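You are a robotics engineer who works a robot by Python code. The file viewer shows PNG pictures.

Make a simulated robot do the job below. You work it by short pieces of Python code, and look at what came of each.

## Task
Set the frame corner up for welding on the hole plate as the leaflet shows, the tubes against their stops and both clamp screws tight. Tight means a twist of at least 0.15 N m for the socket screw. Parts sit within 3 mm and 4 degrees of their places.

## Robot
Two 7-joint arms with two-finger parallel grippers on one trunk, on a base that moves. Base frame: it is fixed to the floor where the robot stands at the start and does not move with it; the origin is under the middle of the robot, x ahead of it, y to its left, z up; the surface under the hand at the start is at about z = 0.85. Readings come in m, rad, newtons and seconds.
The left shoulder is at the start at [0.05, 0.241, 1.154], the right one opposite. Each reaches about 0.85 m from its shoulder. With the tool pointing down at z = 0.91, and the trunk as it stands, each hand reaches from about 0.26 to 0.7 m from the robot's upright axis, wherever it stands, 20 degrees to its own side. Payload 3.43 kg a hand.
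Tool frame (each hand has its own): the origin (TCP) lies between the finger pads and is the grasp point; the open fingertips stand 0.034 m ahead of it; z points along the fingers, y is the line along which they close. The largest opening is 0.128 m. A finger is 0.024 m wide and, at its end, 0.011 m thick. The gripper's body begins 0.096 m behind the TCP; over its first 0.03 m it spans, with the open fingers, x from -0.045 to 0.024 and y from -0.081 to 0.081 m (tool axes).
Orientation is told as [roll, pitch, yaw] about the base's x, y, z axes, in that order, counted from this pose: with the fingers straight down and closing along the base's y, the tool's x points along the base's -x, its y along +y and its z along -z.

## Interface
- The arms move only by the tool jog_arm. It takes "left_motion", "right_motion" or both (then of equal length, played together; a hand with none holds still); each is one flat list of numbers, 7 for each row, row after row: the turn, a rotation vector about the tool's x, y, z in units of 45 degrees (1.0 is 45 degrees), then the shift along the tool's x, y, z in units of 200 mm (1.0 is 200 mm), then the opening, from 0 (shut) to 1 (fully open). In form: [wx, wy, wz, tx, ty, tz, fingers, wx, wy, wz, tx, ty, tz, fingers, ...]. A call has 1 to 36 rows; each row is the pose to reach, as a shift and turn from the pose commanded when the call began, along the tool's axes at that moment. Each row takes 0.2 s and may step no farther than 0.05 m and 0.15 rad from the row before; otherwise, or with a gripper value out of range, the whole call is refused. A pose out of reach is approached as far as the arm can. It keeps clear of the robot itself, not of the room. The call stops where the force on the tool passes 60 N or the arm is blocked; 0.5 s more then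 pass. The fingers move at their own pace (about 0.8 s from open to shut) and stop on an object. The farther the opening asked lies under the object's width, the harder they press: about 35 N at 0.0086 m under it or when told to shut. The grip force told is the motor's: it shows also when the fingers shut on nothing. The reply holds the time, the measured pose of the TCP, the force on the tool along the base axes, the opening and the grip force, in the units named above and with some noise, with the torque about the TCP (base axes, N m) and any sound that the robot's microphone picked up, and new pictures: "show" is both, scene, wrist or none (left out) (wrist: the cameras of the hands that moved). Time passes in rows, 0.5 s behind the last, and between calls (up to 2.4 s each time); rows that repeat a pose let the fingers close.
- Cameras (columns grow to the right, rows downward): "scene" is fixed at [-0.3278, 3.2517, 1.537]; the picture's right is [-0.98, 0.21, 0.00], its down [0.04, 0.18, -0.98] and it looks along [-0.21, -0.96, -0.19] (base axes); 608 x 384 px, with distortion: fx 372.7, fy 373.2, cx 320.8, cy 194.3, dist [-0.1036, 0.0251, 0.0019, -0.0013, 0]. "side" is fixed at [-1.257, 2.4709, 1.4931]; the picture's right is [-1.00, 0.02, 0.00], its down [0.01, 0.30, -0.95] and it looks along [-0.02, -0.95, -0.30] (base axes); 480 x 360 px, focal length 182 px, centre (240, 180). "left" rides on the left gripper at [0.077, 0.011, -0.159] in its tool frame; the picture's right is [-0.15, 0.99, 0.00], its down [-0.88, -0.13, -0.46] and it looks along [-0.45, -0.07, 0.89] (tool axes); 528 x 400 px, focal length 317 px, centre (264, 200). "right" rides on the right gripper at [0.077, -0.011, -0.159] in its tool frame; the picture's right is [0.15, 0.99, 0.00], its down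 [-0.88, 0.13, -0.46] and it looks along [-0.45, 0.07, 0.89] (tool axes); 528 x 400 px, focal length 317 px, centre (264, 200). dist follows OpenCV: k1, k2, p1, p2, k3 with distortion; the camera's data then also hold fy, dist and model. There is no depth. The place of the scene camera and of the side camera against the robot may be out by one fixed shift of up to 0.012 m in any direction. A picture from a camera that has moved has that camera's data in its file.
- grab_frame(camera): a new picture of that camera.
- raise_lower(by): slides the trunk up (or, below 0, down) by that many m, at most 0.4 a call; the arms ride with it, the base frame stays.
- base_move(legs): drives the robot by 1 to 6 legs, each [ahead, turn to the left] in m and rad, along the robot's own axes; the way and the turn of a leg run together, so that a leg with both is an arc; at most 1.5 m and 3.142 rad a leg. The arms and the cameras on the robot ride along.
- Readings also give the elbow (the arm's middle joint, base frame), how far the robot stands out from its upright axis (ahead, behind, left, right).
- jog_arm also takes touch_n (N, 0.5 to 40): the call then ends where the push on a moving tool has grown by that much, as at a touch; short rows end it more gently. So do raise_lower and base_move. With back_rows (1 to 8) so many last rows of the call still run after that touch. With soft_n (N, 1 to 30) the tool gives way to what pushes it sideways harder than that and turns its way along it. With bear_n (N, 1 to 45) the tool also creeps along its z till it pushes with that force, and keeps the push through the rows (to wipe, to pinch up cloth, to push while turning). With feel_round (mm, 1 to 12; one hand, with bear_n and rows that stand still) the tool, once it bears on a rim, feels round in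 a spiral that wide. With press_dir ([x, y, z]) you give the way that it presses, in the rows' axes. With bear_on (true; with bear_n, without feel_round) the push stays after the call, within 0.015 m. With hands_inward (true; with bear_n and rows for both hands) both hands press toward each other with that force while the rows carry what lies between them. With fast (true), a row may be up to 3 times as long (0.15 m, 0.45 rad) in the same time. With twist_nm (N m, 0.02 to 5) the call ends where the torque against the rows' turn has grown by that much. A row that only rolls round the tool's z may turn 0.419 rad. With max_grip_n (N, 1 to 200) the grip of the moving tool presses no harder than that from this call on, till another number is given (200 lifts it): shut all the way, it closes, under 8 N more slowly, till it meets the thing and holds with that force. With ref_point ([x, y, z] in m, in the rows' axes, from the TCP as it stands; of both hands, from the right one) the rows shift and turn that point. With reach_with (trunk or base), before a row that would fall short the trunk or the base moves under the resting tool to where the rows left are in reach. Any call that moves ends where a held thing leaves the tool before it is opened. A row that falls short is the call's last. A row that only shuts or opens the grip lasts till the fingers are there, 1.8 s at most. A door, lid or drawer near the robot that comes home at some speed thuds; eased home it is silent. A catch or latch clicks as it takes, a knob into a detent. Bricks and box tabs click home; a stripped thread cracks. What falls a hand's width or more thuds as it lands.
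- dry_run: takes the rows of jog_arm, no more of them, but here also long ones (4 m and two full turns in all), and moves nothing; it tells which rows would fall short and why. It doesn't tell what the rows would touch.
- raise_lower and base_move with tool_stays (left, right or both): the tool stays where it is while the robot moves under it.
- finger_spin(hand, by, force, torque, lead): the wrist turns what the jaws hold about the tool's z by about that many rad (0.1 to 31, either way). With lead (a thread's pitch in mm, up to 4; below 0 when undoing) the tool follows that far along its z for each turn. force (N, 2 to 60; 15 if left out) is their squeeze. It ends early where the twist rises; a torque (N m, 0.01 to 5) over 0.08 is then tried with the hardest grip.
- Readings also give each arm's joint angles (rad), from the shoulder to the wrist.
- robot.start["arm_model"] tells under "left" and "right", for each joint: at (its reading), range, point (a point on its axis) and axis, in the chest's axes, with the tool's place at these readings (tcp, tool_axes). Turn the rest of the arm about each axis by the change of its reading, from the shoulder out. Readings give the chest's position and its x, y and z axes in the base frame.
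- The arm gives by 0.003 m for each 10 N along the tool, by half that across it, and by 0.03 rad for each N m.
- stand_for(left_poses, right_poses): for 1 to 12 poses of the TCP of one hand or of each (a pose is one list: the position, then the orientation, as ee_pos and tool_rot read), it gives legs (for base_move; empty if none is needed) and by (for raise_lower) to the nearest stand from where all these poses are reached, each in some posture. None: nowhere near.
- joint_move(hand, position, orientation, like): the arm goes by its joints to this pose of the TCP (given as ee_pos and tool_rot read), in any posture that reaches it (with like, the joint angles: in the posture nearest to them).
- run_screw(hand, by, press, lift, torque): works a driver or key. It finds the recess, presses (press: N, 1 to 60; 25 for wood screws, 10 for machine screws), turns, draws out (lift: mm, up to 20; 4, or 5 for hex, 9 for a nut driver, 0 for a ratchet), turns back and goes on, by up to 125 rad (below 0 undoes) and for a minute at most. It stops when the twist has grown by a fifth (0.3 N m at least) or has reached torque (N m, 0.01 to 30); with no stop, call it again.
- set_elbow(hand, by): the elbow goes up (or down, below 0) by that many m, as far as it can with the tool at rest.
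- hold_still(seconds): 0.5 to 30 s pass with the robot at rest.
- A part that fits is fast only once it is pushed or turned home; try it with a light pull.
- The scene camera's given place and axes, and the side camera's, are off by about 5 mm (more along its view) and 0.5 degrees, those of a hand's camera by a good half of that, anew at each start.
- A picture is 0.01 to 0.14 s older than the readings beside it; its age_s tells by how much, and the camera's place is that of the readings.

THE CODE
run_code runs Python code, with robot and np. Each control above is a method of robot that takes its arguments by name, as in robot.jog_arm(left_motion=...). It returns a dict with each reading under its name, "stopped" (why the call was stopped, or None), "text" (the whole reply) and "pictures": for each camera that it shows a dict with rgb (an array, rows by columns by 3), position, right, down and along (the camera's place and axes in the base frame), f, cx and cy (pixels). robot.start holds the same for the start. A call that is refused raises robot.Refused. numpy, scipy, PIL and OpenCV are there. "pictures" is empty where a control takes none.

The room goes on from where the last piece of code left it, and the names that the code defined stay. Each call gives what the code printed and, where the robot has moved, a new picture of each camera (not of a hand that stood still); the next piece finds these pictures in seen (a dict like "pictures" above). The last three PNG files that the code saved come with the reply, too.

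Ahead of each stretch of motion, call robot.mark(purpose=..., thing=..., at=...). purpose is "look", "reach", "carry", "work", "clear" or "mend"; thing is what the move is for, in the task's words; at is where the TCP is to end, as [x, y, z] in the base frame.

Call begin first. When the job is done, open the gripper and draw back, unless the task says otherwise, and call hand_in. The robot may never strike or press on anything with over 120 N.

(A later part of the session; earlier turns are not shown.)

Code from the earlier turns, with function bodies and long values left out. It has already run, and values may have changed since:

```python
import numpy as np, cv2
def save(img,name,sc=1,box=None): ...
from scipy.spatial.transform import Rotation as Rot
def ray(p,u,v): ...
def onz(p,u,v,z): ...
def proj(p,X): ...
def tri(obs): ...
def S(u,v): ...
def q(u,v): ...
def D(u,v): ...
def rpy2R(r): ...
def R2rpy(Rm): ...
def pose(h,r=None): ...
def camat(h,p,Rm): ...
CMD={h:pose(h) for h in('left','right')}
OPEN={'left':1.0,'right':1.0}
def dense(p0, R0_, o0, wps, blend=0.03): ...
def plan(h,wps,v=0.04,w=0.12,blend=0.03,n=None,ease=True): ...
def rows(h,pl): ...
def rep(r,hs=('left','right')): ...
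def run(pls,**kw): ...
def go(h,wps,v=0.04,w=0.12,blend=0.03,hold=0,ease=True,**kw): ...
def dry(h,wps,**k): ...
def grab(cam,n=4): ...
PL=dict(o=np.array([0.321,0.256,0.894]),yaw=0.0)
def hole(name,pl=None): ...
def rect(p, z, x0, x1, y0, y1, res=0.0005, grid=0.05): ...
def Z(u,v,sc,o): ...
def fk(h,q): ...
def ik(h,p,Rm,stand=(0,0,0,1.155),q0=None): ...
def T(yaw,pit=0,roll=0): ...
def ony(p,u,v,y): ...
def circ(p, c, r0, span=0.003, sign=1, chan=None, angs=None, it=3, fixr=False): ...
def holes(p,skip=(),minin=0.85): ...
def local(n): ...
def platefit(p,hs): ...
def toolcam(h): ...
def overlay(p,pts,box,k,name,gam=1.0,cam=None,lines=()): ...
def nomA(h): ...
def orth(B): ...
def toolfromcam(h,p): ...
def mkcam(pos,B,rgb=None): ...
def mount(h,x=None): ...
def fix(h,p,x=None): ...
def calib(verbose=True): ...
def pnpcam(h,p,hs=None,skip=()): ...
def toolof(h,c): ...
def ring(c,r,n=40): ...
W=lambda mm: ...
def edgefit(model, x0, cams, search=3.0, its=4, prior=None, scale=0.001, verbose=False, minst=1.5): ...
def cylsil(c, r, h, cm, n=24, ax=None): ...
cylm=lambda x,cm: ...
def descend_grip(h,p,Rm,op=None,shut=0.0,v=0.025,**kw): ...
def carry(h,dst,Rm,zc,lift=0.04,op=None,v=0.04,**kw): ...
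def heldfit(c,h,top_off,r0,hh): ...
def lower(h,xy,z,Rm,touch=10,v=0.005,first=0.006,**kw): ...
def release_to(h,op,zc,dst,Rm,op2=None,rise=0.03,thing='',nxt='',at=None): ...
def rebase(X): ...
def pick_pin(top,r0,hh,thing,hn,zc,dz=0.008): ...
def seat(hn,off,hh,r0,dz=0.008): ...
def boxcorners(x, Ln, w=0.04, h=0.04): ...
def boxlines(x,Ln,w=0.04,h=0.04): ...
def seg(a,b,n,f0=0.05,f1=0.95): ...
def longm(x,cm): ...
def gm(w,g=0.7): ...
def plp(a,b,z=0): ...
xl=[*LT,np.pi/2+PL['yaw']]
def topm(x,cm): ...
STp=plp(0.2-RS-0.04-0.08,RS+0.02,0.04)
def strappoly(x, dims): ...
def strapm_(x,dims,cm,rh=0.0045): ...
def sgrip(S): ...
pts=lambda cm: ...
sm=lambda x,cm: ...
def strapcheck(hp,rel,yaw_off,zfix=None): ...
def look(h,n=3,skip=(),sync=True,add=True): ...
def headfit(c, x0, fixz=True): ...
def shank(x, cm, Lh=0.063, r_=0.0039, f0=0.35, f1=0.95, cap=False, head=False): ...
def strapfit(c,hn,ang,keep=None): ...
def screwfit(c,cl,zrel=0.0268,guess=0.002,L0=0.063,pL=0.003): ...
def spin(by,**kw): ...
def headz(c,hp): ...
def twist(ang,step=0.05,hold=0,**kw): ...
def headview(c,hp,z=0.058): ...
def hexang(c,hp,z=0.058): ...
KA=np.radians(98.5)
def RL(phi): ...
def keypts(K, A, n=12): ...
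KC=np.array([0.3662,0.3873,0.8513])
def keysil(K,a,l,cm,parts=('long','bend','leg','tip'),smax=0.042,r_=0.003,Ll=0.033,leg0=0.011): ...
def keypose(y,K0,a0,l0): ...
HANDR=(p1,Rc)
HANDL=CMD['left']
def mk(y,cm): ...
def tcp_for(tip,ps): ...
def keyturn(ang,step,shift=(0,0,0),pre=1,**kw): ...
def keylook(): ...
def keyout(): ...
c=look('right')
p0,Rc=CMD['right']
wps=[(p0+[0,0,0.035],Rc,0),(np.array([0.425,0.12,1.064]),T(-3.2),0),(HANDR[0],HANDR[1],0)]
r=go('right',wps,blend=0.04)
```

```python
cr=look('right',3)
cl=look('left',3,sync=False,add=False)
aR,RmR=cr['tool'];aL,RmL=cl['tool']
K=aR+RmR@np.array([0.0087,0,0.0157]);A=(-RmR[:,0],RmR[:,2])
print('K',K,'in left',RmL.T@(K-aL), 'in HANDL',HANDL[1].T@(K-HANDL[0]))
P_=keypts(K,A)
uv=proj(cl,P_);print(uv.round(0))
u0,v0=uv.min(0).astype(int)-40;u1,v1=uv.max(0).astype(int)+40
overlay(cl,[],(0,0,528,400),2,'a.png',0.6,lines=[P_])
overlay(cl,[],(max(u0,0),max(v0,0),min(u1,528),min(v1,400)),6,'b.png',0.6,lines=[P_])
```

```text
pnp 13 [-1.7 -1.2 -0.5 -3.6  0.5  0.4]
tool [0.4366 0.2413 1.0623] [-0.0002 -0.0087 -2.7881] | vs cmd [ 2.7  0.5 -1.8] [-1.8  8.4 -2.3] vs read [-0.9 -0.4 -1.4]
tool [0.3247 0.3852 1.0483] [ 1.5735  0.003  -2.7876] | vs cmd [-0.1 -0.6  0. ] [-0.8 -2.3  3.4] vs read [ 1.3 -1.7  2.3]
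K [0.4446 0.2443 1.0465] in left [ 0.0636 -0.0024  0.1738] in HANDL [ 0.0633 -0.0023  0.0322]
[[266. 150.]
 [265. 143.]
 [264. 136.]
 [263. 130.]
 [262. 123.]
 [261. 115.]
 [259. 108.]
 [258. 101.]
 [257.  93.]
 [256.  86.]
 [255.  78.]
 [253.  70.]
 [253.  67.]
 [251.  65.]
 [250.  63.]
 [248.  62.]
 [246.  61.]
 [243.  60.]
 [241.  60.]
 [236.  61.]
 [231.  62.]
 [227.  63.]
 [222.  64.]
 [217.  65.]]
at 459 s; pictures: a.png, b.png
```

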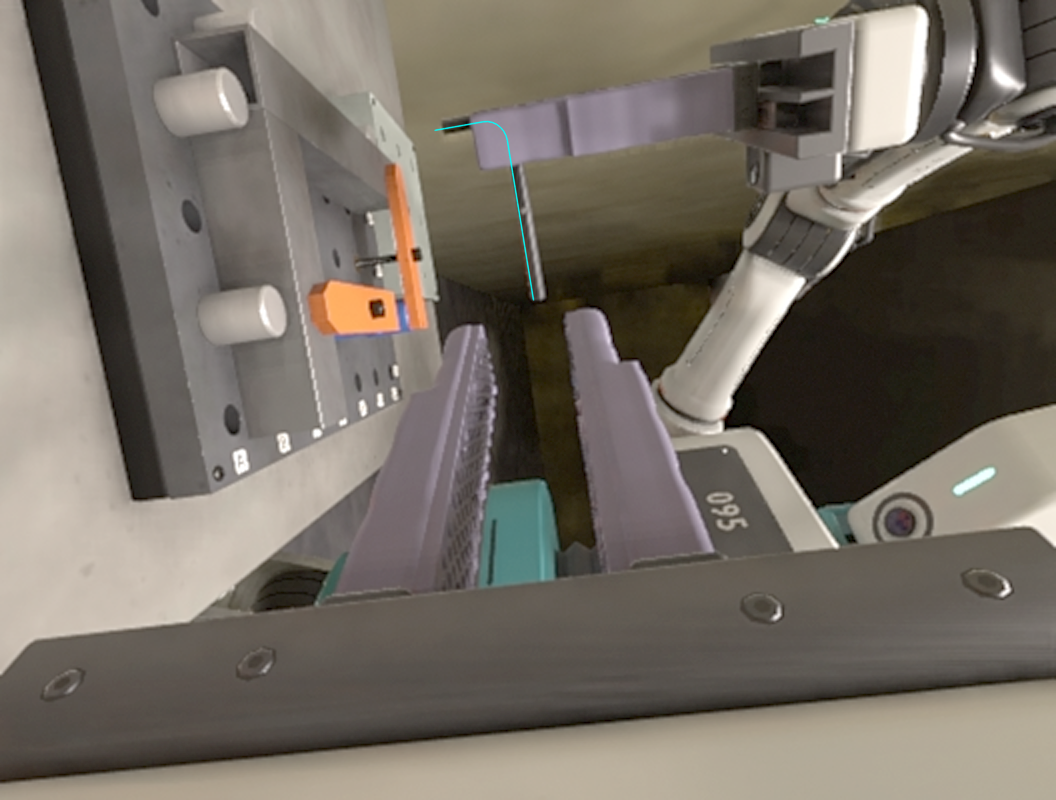

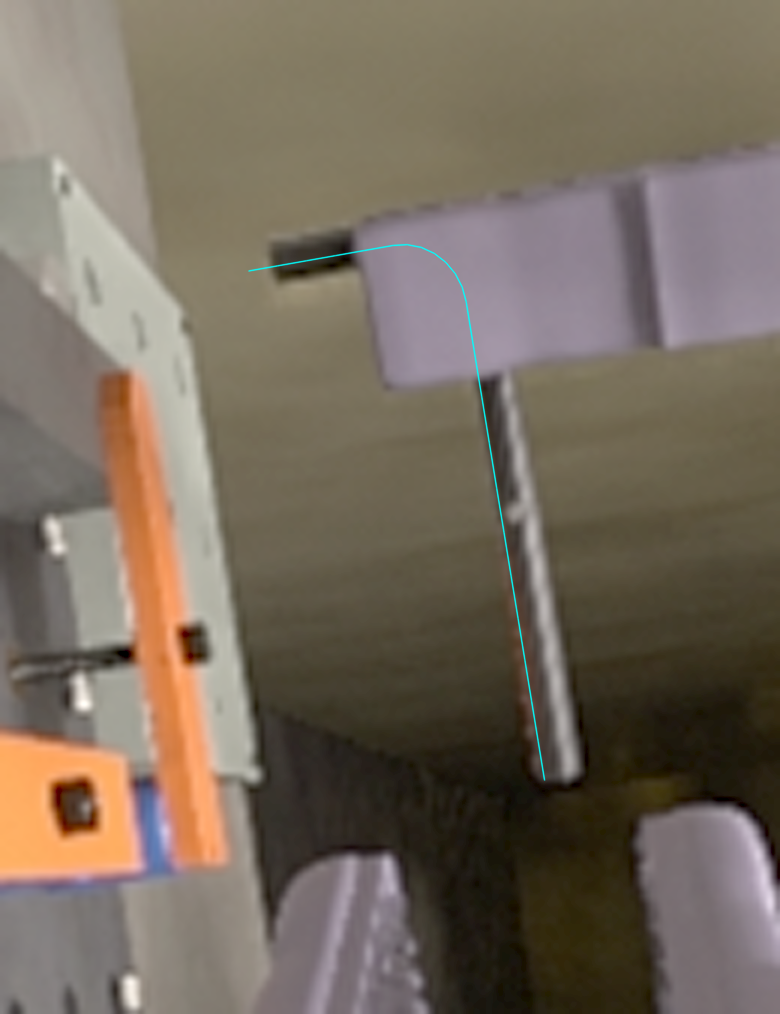

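```python
tl=HANDL[0]+HANDL[1]@np.array([0.0025,-0.0005,0.002])
robot.mark(purpose='reach',thing='hex key',at=[float(x) for x in tl])
r=go('left',[(tl,HANDL[1],W(24))],v=0.03)
cl=look('left',3,sync=False,add=False)
aL,RmL=cl['tool']
print('K in left',RmL.T@(K-aL))
P_=keypts(K,A)
overlay(cl,[],(0,0,528,400),2,'a.png',0.6,lines=[P_])
overlay(cl,[],(190,20,350,240),5,'b.png',0.6,lines=[P_])
```

```text
t 460.4 stopped: None
  left pos [0.3743, 0.2528, 1.0474] rot [1.576, 0.002, -2.787] F [-0.9, -0.2, 0.6] M [0.0, 0.01, 0.03] w 0.0244 g 0.1
  >> left joints allow a turn about the tool's z of: [3.665, -3.665]
tool [0.3759 0.253  1.0495] [ 1.5772  0.0023 -2.785 ] | vs cmd [-1.3  1.2  1.3] [-4.5 -3.9  6.9] vs read [1.6 0.2 2.1]
K in left [ 0.0614 -0.0034  0.0322]
at 460 s; pictures: scene, left, side, a.png, b.png
```

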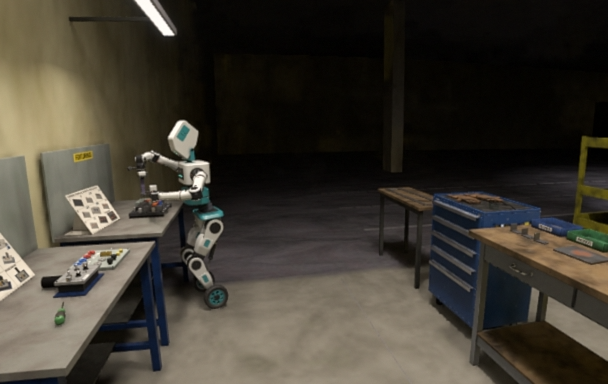

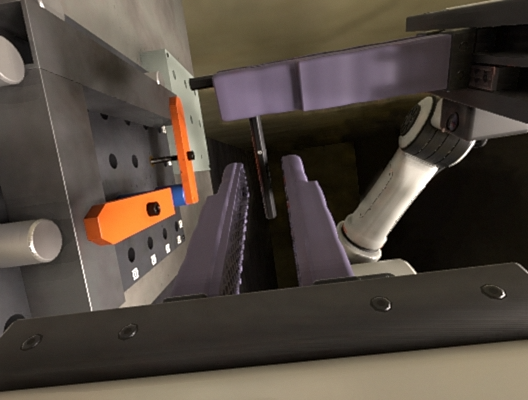

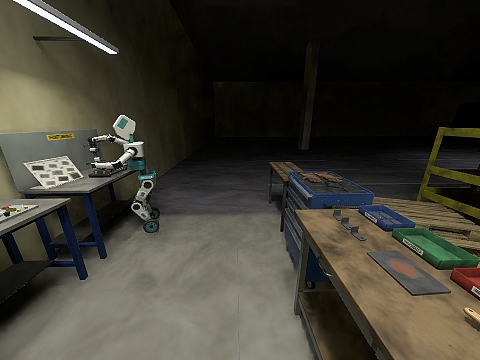

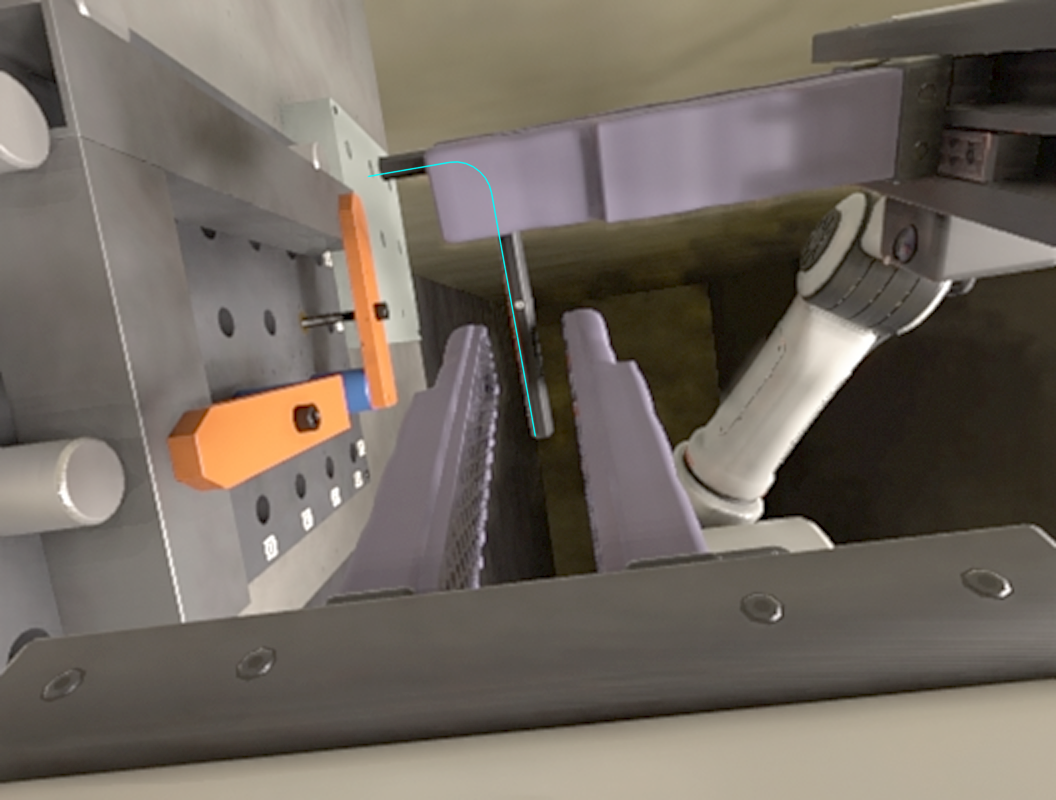

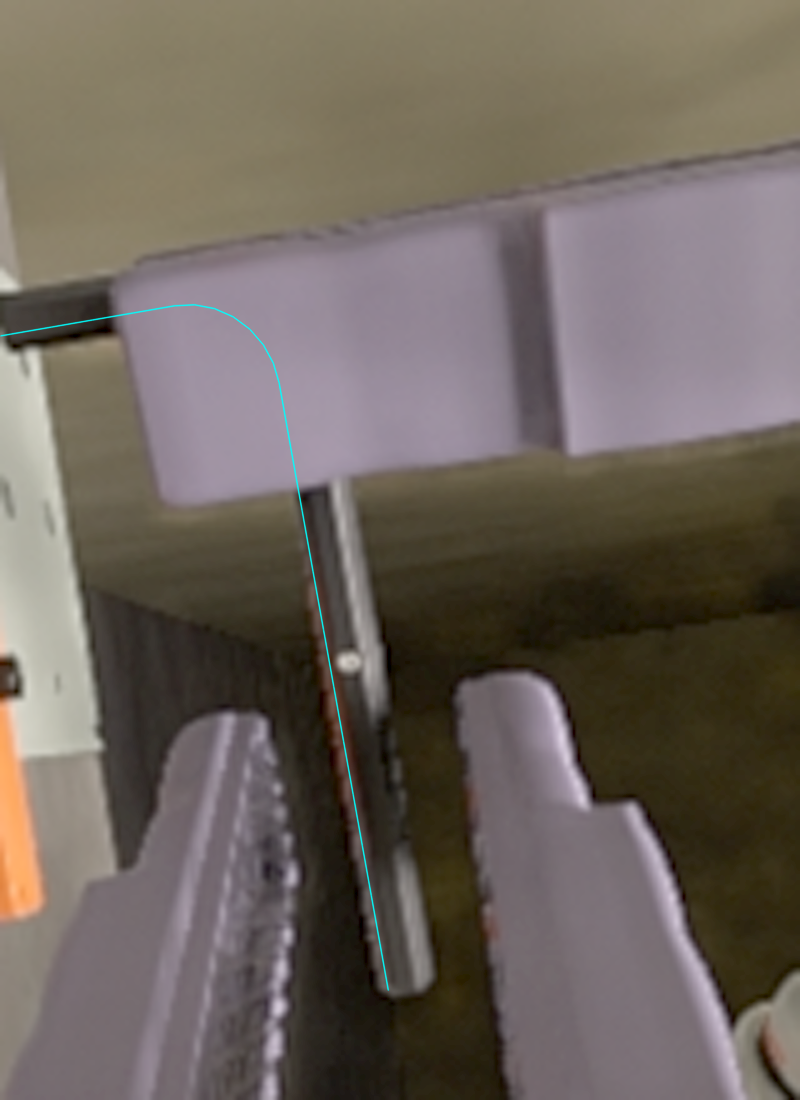

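```python
from scipy.optimize import least_squares
# depth of the key in the left tool frame from its apparent size: long arm end, leg tip
def res(x):
    Kk=aL+RmL@x[:3]
    a=A[0];l=A[1]
    e=proj(cl,Kk+a*0.091)[0]-np.array([190+408/5-0.5,20+988/5-0.5])
    t=proj(cl,Kk+l*0.0325)[0]-np.array([381/2-0.5,168/2-0.5])
    return np.r_[e,t]
s=least_squares(res,[0.06,0,0.033]);print(s.x,s.fun)
cr2=look('right',3,sync=False,add=False)
def box(a,Rm,x,y,z):
    return [np.array([a+Rm@[x[0],y,z[0]],a+Rm@[x[0],y,z[1]],a+Rm@[x[1],y,z[1]],a+Rm@[x[1],y,z[0]]])]
overlay(cr2,[],(100,140,340,300),4,'a.png',0.6,lines=box(aL,RmL,(-0.012,0.012),0.0232,(0,0.0365))+[P_])
```

```text
[0.0631 0.     0.0296] [ 0.7153 -0.4439 -0.5863  0.3638]
pnp 14 [-1.6 -1.5 -0.4 -1.8  0.4 -0.6]
tool [0.4364 0.2415 1.0623] [-0.0017 -0.0079 -2.7905] | vs cmd [-0.2  0.2  0. ] [ 0.3  6.1 -4.1] vs read [-0.8 -0.3 -1.4]
at 460 s; pictures: a.png
```

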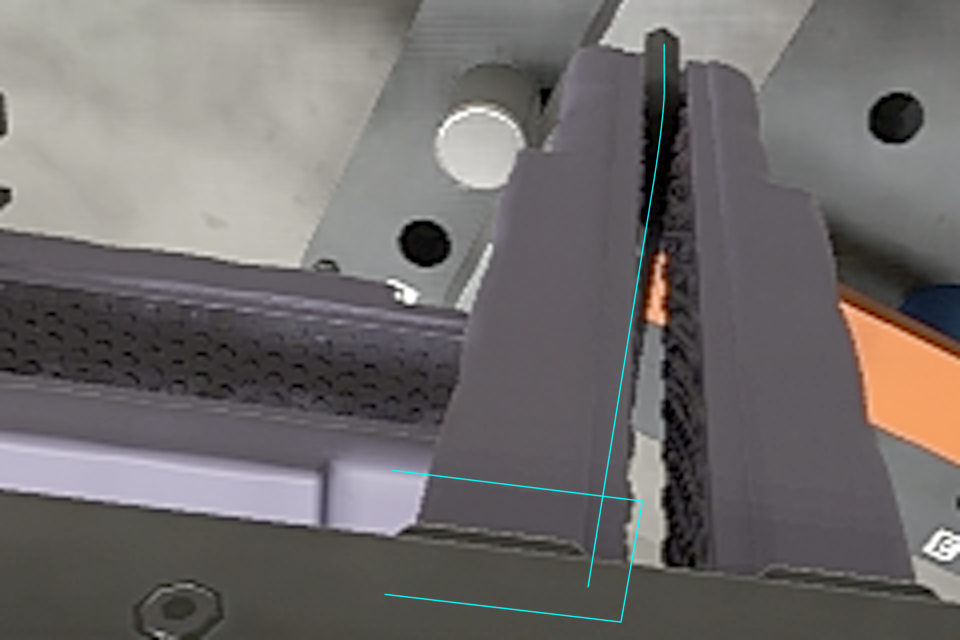

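```python
p,Rl=CMD['left']
r=run({'left':[(p,Rl,0)]})
print(r['right_force'],r['right_width'],r['left_width'],r['left_grasp_force'])
```

```text
t 461.2 stopped: None
  left pos [0.3743, 0.2529, 1.0473] rot [1.577, -0.005, -2.786] F [0.0, 0.1, 0.4] M [-0.06, 0.11, 0.01] w 0.0058 g 35.5
  >> left joints allow a turn about the tool's z of: [3.665, -3.665]
[-0.5, 0.1, 0.3] 0.0052 0.0058 35.5
at 461 s; pictures: scene, left, side
```

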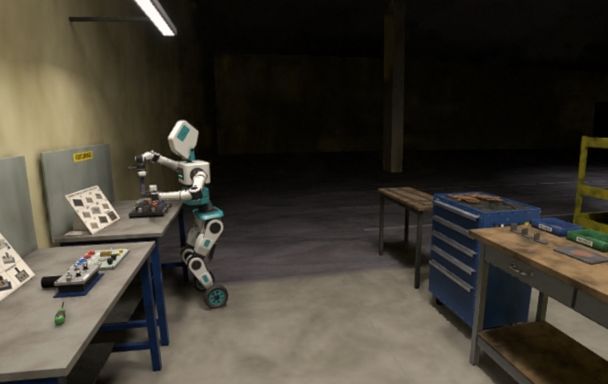

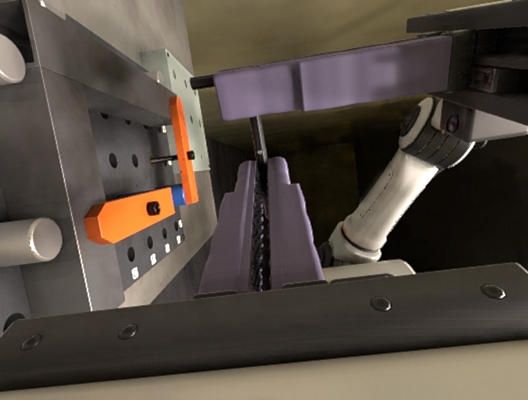

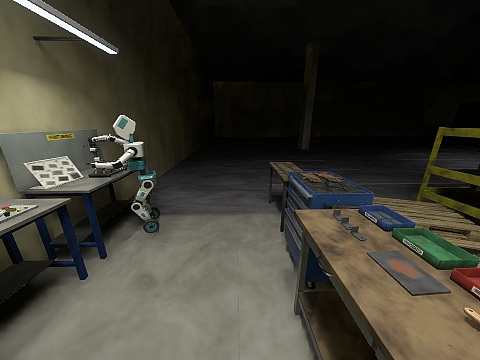

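```python
p0,Rc=CMD['right']
dst=np.array([0.50,0.0,1.14])
a=[(p0,Rc,W(28))]
keep=CMD['right'];ko=OPEN['right'];OPEN['right']=W(28)
b=plan('right',[(p0+[0,0,0.076],Rc,W(32)),(dst,Rc,W(90))],blend=0.035)
OPEN['right']=ko
print(robot.dry_run(right_motion=rows('right',a+b))['text'])
robot.mark(purpose='clear',thing='hex key',at=[float(x) for x in dst])
r=run({'right':a+b})
print(r['left_width'],r['left_grasp_force'],r['left_force'])
```

```text
every row is in reach
t 464.5 stopped: None
  right pos [0.4973, -0.0029, 1.1428] rot [0.003, -0.007, -2.794] F [0.3, -0.2, 0.8] M [-0.04, -0.02, 0.03] w 0.0904 g 0.1
  >> right joints allow a turn about the tool's z of: [2.269, -4.014]
0.0058 34.8 [-0.4, -0.1, 0.9]
at 465 s; pictures: scene, right, side
```

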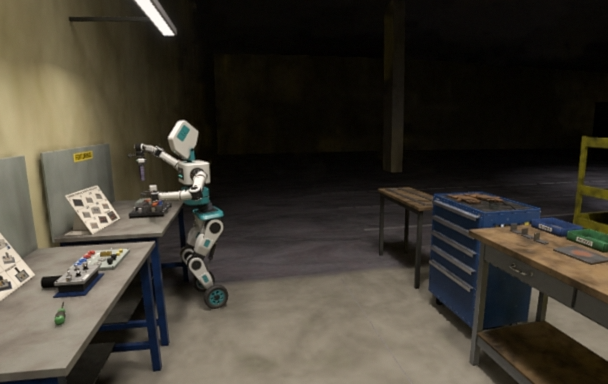

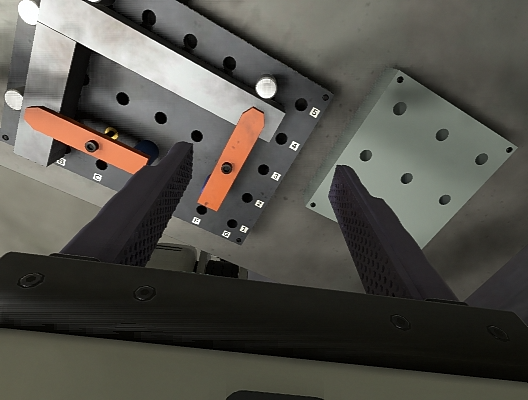

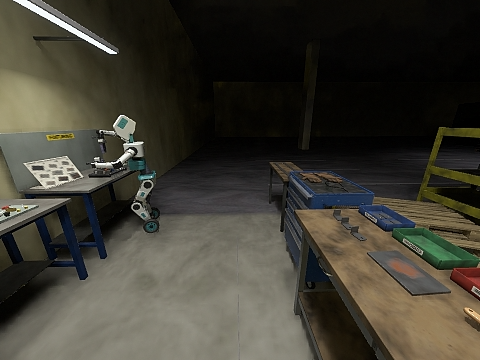

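```python
cl=look('left',3,sync=False,add=False)
aL,RmL=cl['tool']
Kl=np.array([0.0625,0.0,0.031])
P_=keypts(aL+RmL@Kl,(-RmL[:,0],-RmL[:,1]))
overlay(cl,[],(170,40,330,200),6,'a.png',0.6,lines=[P_])
Rk=T(KA);print(Rk, Rk@Kl)
tp=KC-Rk@Kl;print('tcp',tp)
Rl=CMD['left'][1]
Rh=(Rot.from_matrix(Rl)*Rot.from_rotvec(Rot.from_matrix(Rl.T@Rk).as_rotvec()*0.5)).as_matrix()
print(np.degrees(Rot.from_matrix(Rl.T@Rk).magnitude()))
wl=[(np.array([0.355,0.37,1.02]),Rh,0),(np.array([tp[0],tp[1],0.94]),Rk,0),(np.array([tp[0],tp[1],0.897]),Rk,0)]
dry('left',wl,blend=0.04)
pl=plan('left',wl,blend=0.04)
for p,Rm,o in pl: print(p.round(3),(p+Rm@(Kl+[0,-0.033,0])).round(3),(p+Rm@np.array([0,-0.081,-0.096])).round(3),(p+Rm@np.array([0.077,0.011,-0.159])).round(3))
```

```text
tool [0.3764 0.2525 1.0481] [ 1.5771  0.0008 -2.784 ] | vs cmd [-0.7  0.7 -0.1] [-4.9 -2.4  7.9] vs read [ 2.1 -0.4  0.9]
[[ 0.1478 -0.989   0.    ]
 [-0.989  -0.1478  0.    ]
 [ 0.      0.     -1.    ]] [ 0.0092 -0.0618 -0.031 ]
tcp [0.357  0.4491 0.8823]
126.88396516545849
21 every row is in reach
[0.376 0.258 1.047] [0.446 0.249 1.015] [0.348 0.353 0.969] [0.4   0.433 1.065]
[0.374 0.271 1.044] [0.444 0.259 1.015] [0.357 0.373 0.973] [0.409 0.441 1.078]
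[0.371 0.284 1.041] [0.442 0.269 1.014] [0.365 0.392 0.978] [0.417 0.448 1.09 ]
[0.369 0.297 1.038] [0.44  0.279 1.013] [0.374 0.41  0.984] [0.423 0.452 1.103]
[0.366 0.309 1.034] [0.437 0.288 1.012] [0.383 0.426 0.99 ] [0.428 0.455 1.115]
[0.364 0.322 1.031] [0.434 0.298 1.01 ] [0.391 0.44  0.998] [0.432 0.455 1.126]
[0.362 0.335 1.028] [0.431 0.307 1.008] [0.398 0.453 1.006] [0.434 0.455 1.137]
[0.359 0.347 1.024] [0.427 0.316 1.005] [0.406 0.464 1.014] [0.435 0.452 1.146]
[0.358 0.359 1.019] [0.424 0.325 1.001] [0.413 0.472 1.021] [0.434 0.448 1.152]
[0.357 0.37  1.014] [0.421 0.332 0.995] [0.419 0.478 1.027] [0.432 0.442 1.157]
[0.356 0.38  1.007] [0.419 0.339 0.989] [0.425 0.482 1.032] [0.429 0.435 1.159]
[0.356 0.389 1.   ] [0.416 0.345 0.981] [0.431 0.483 1.036] [0.424 0.426 1.159]
[0.356 0.398 0.992] [0.414 0.351 0.972] [0.435 0.483 1.039] [0.418 0.417 1.156]
[0.356 0.407 0.983] [0.411 0.357 0.962] [0.439 0.481 1.041] [0.411 0.407 1.151]
[0.356 0.415 0.974] [0.409 0.364 0.952] [0.441 0.478 1.042] [0.403 0.398 1.144]
[0.356 0.424 0.966] [0.406 0.37  0.941] [0.442 0.475 1.042] [0.393 0.39  1.135]
[0.357 0.431 0.957] [0.404 0.376 0.931] [0.442 0.469 1.041] [0.382 0.381 1.125]
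[0.357 0.437 0.949] [0.401 0.381 0.921] [0.44  0.462 1.04 ] [0.37  0.373 1.113]
[0.357 0.443 0.94 ] [0.399 0.386 0.909] [0.437 0.455 1.036] [0.357 0.365 1.099]
[0.357 0.449 0.911] [0.399 0.392 0.88 ] [0.437 0.461 1.007] [0.357 0.371 1.07 ]
[0.357 0.449 0.897] [0.399 0.392 0.866] [0.437 0.461 0.993] [0.357 0.371 1.056]
at 465 s; pictures: scene, side, a.png
```

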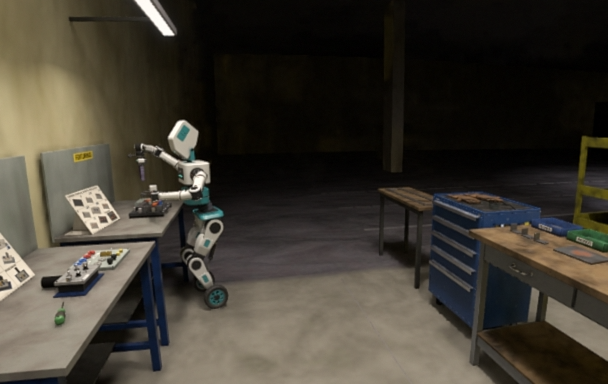

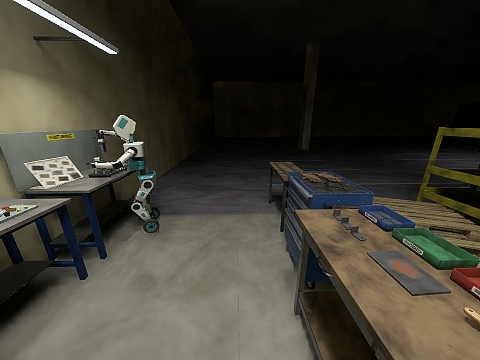

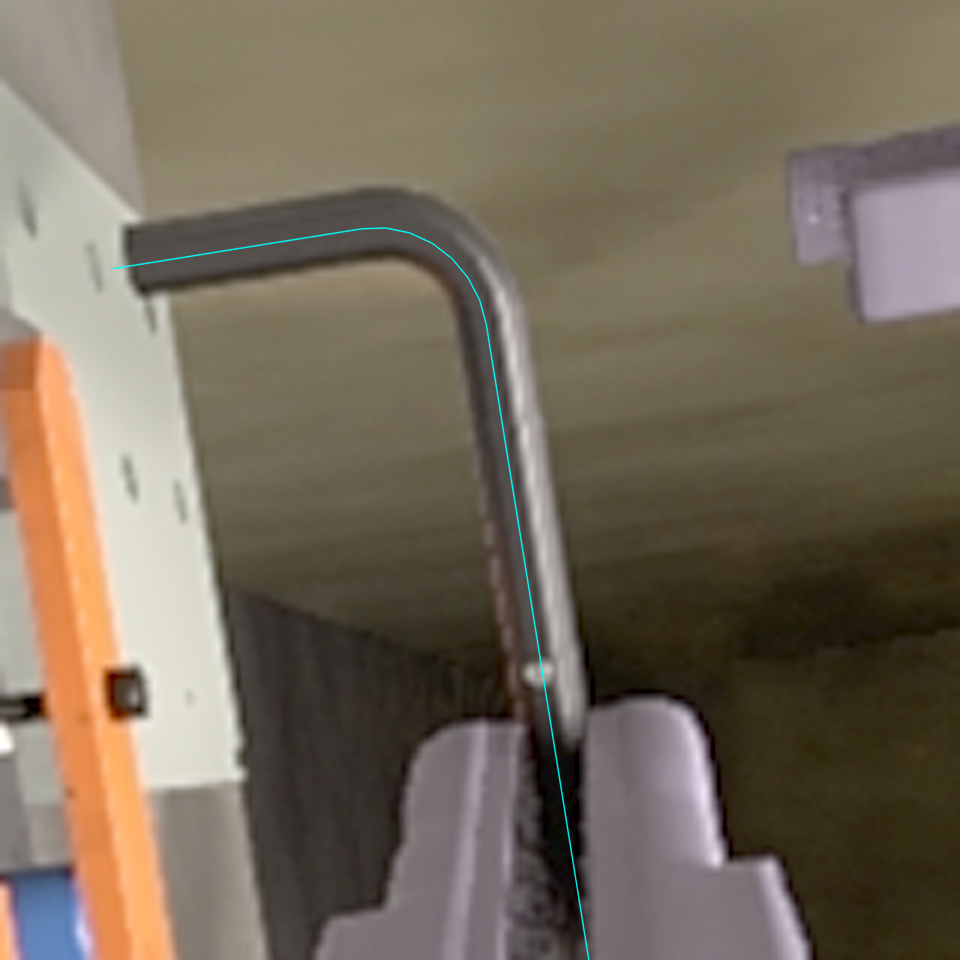

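```python
wl=[(np.array([0.355,0.37,1.02]),Rh,0),(np.array([tp[0],tp[1],0.94]),Rk,0),(np.array([tp[0],tp[1],0.898]),Rk,0)]
robot.mark(purpose='carry',thing='hex key',at=[float(tp[0]),float(tp[1]),0.885])
r=go('left',wl,blend=0.04)
cl=look('left',3,add=False)
aL,RmL=cl['tool']
P_=keypts(aL+RmL@Kl,(-RmL[:,0],-RmL[:,1]))
P0=keypts(KC,(-Rk[:,0],-Rk[:,1]))
overlay(cl,[],(170,40,330,200),6,'a.png',0.6,lines=[P_,P0])
```

```text
t 469.1 stopped: None
  left pos [0.3559, 0.4499, 0.8958] rot [-0.003, 0.0, 1.723] F [-0.2, 0.2, 0.4] M [-0.01, 0.01, 0.02] w 0.0058 g 34.7
  >> left joints allow a turn about the tool's z of: [1.92, -4.014]
tool [0.3566 0.4487 0.8973] [-0.0022  0.0021  1.7223] | vs cmd [-0.3 -0.4 -0.7] [-1.8 -2.5  3.2] vs read [ 0.7 -1.2  1.5]
at 469 s; pictures: scene, left, side, a.png
```

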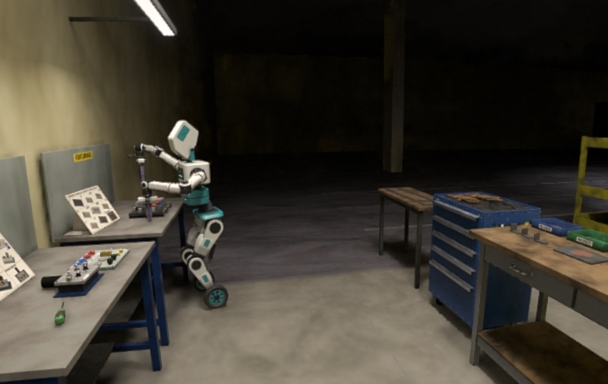

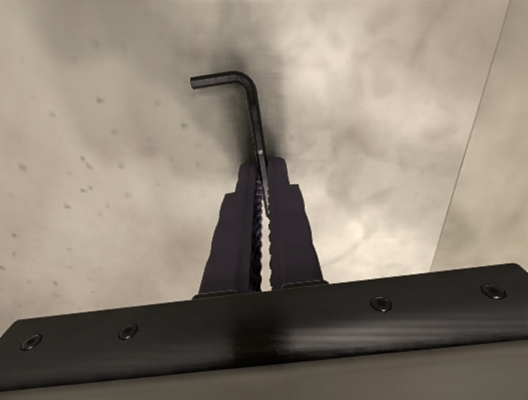

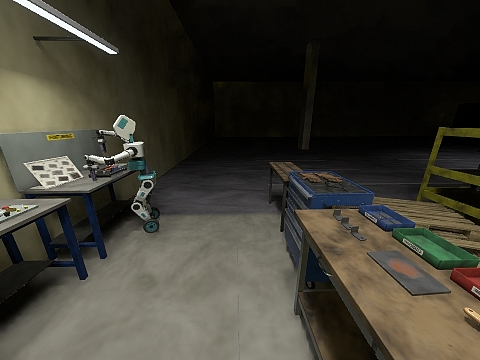

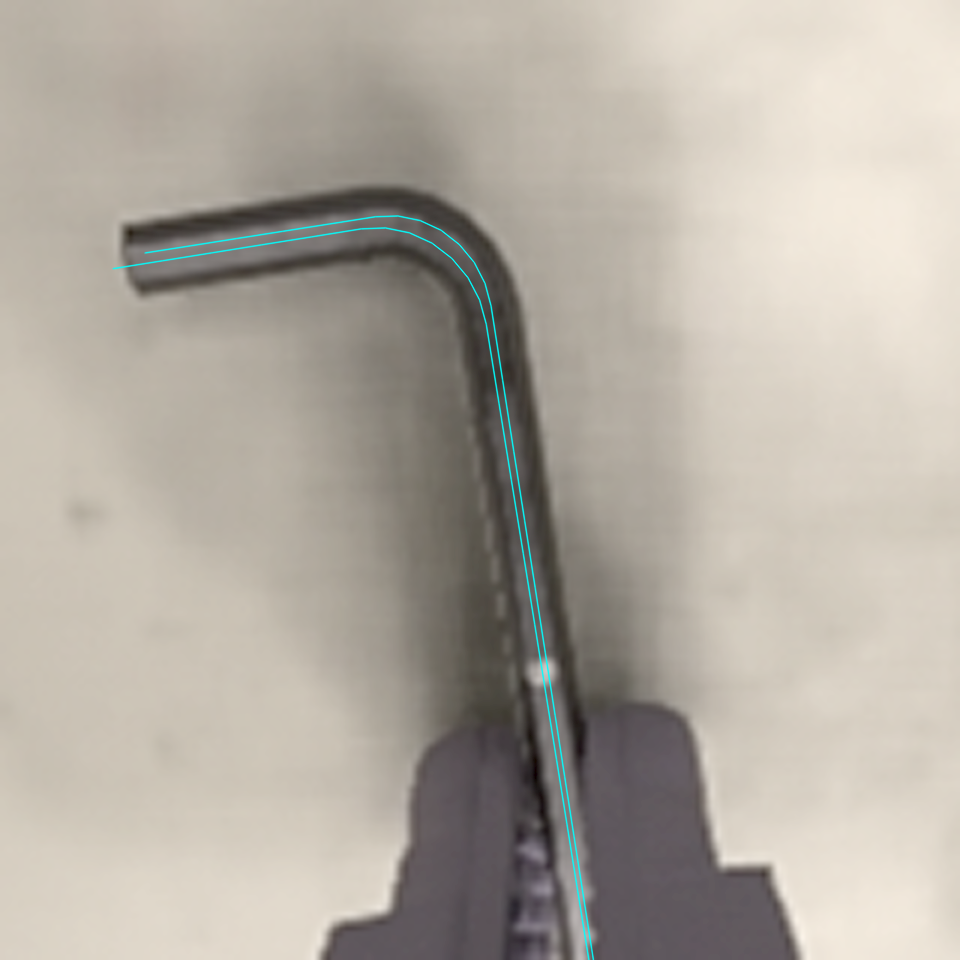

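```python
p0,Rc=CMD['left']
pl=[(np.array([p0[0],p0[1],z]),Rc,0) for z in (0.893,0.8895,0.887,0.8855,0.8845,0.8835,0.8825)]
r=run({'left':pl},touch_n=2.5)
```

```text
t 471.1 stopped: stopped in row 7 (left hand): the force on the tool changed by as much as was asked; the commanded pose now lies on the row's line, as far along as the tool got
  left pos [0.3559, 0.4487, 0.8838] rot [-0.003, 0.002, 1.723] F [0.4, 0.1, 0.4] M [-0.02, -0.01, 0.03] w 0.0058 g 34.6
  >> left joints allow a turn about the tool's z of: [1.92, -4.014] | stopped in row 7 (left hand): the force on the tool changed by as much as was asked; the commanded pose now lies on the row's line, as far along as the tool got
at 471 s; pictures: scene, left, side
```

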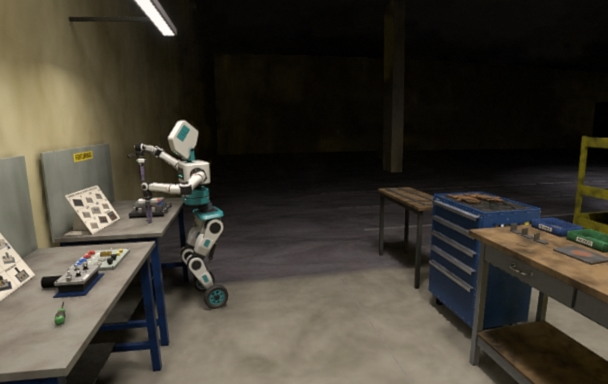

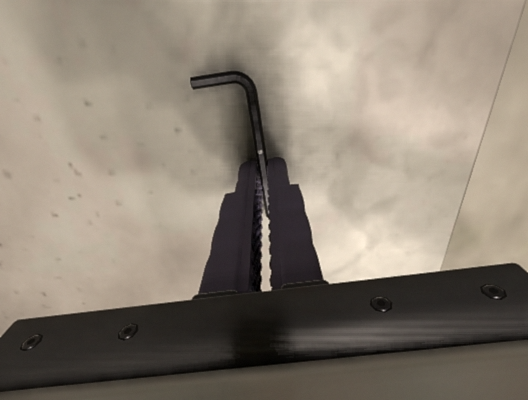

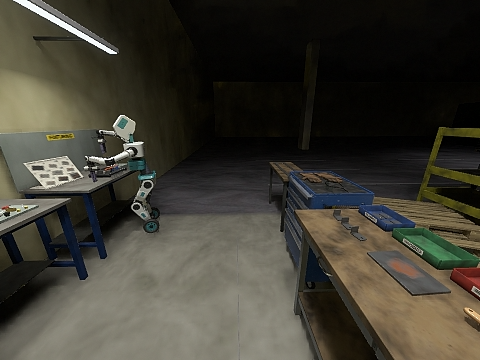

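```python
p0,Rc=CMD['left']
dst=np.array([p0[0],p0[1],1.05])
a=[(p0+[0,0,0.0003],Rc,W(24)),(p0+[0,0,0.002],Rc,W(28))]
keep=CMD['left'];ko=OPEN['left'];OPEN['left']=W(28);CMD['left']=(a[-1][0],Rc)
b=plan('left',[(p0+[0,0,0.03],Rc,W(36)),(dst,Rc,W(90))],v=0.035)
OPEN['left']=ko;CMD['left']=keep
robot.mark(purpose='clear',thing='hex key',at=[float(x) for x in dst])
r=run({'left':a+b})
cl=look('left',3,add=False)
overlay(cl,[],(170,20,370,220),5,'a.png',0.6,lines=[P0])
```

```text
t 473.7 stopped: None
  left pos [0.3555, 0.4479, 1.0509] rot [-0.003, -0.002, 1.723] F [0.6, -0.5, -0.2] M [0.04, 0.02, -0.01] w 0.0901 g 0.0
  >> left joints allow a turn about the tool's z of: [1.92, -4.014]
tool [0.3559 0.4473 1.0532] [-0.004   0.0015  1.7234] | vs cmd [ 0.  -1.4  3.2] [ 0.6 -0.9  0.4] vs read [ 0.4 -0.6  2.3]
at 474 s; pictures: scene, left, side, a.png
```

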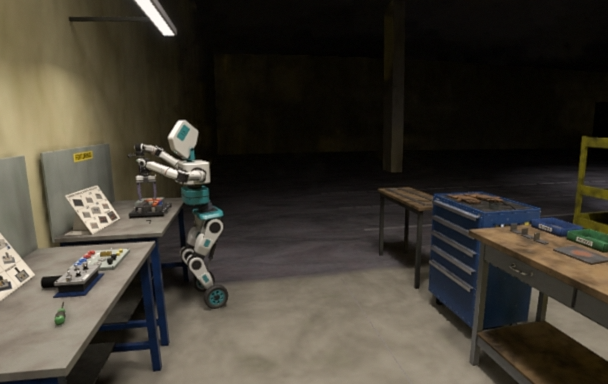

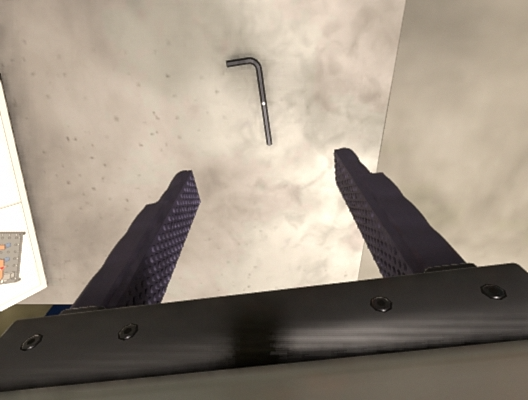

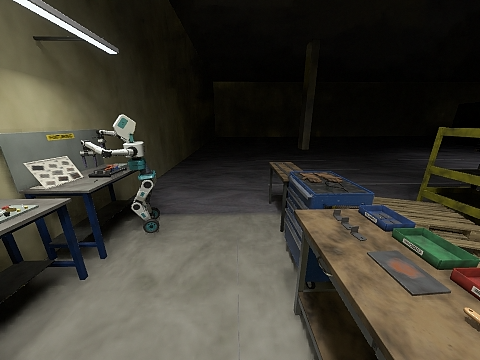

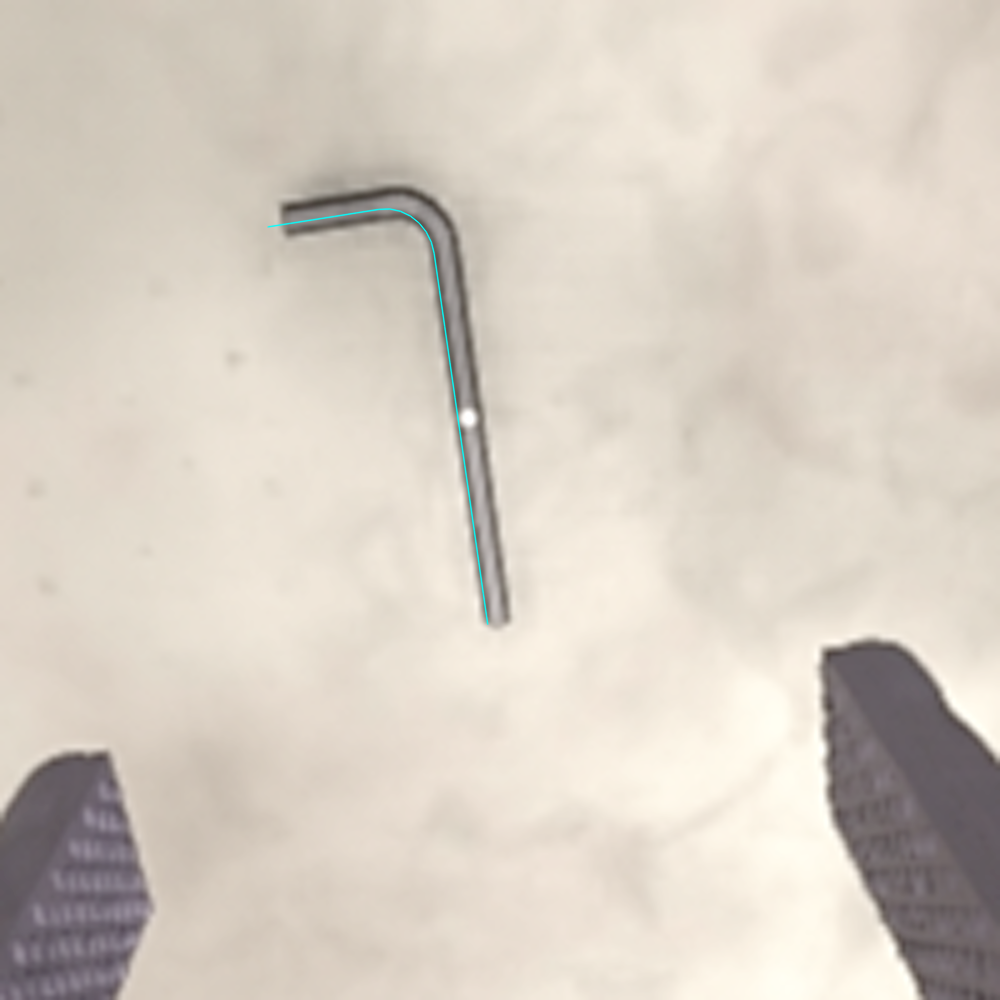

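```python
c=look('right',4,add=False)
for nm,an in(('C2',np.pi/2),('F3',0)):
    try: print(strapfit(c,nm,an))
    except Exception as e: print(nm,e)
L=boxlines(xl,0.27)+boxlines([*STp,PL['yaw']],0.16)
overlay(c,[],(0,0,350,260),4,'a.png',0.7,lines=L)
overlay(c,[],(0,0,350,260),4,'b.png',0.7)
# the same outlines in the picture taken on the way to the hand-over, which shows the corner
overlay(cr,[],(160,0,528,310),4,'c.png',0.7,lines=L)
```

```text
pnp 11 [-1.9 -1.5  0.1 -1.6  0.2  0.9]
tool [ 0.4976 -0.0019  1.1411] [ 0.0055 -0.0065 -2.7944] | vs cmd [-2.4 -1.9  1.1] [-6.   2.3 -8. ] vs read [ 0.3  0.5 -1.6]
strap C2 off [ 0.28 -0.6 ] ang 0.0004 0.1
[0.3695 0.1556 1.5734]
strap F3 off [-0.68 -1.23] ang -0.009 0.1
[ 0.4189  0.005  -0.0068]
at 474 s; pictures: a.png, b.png, c.png
```

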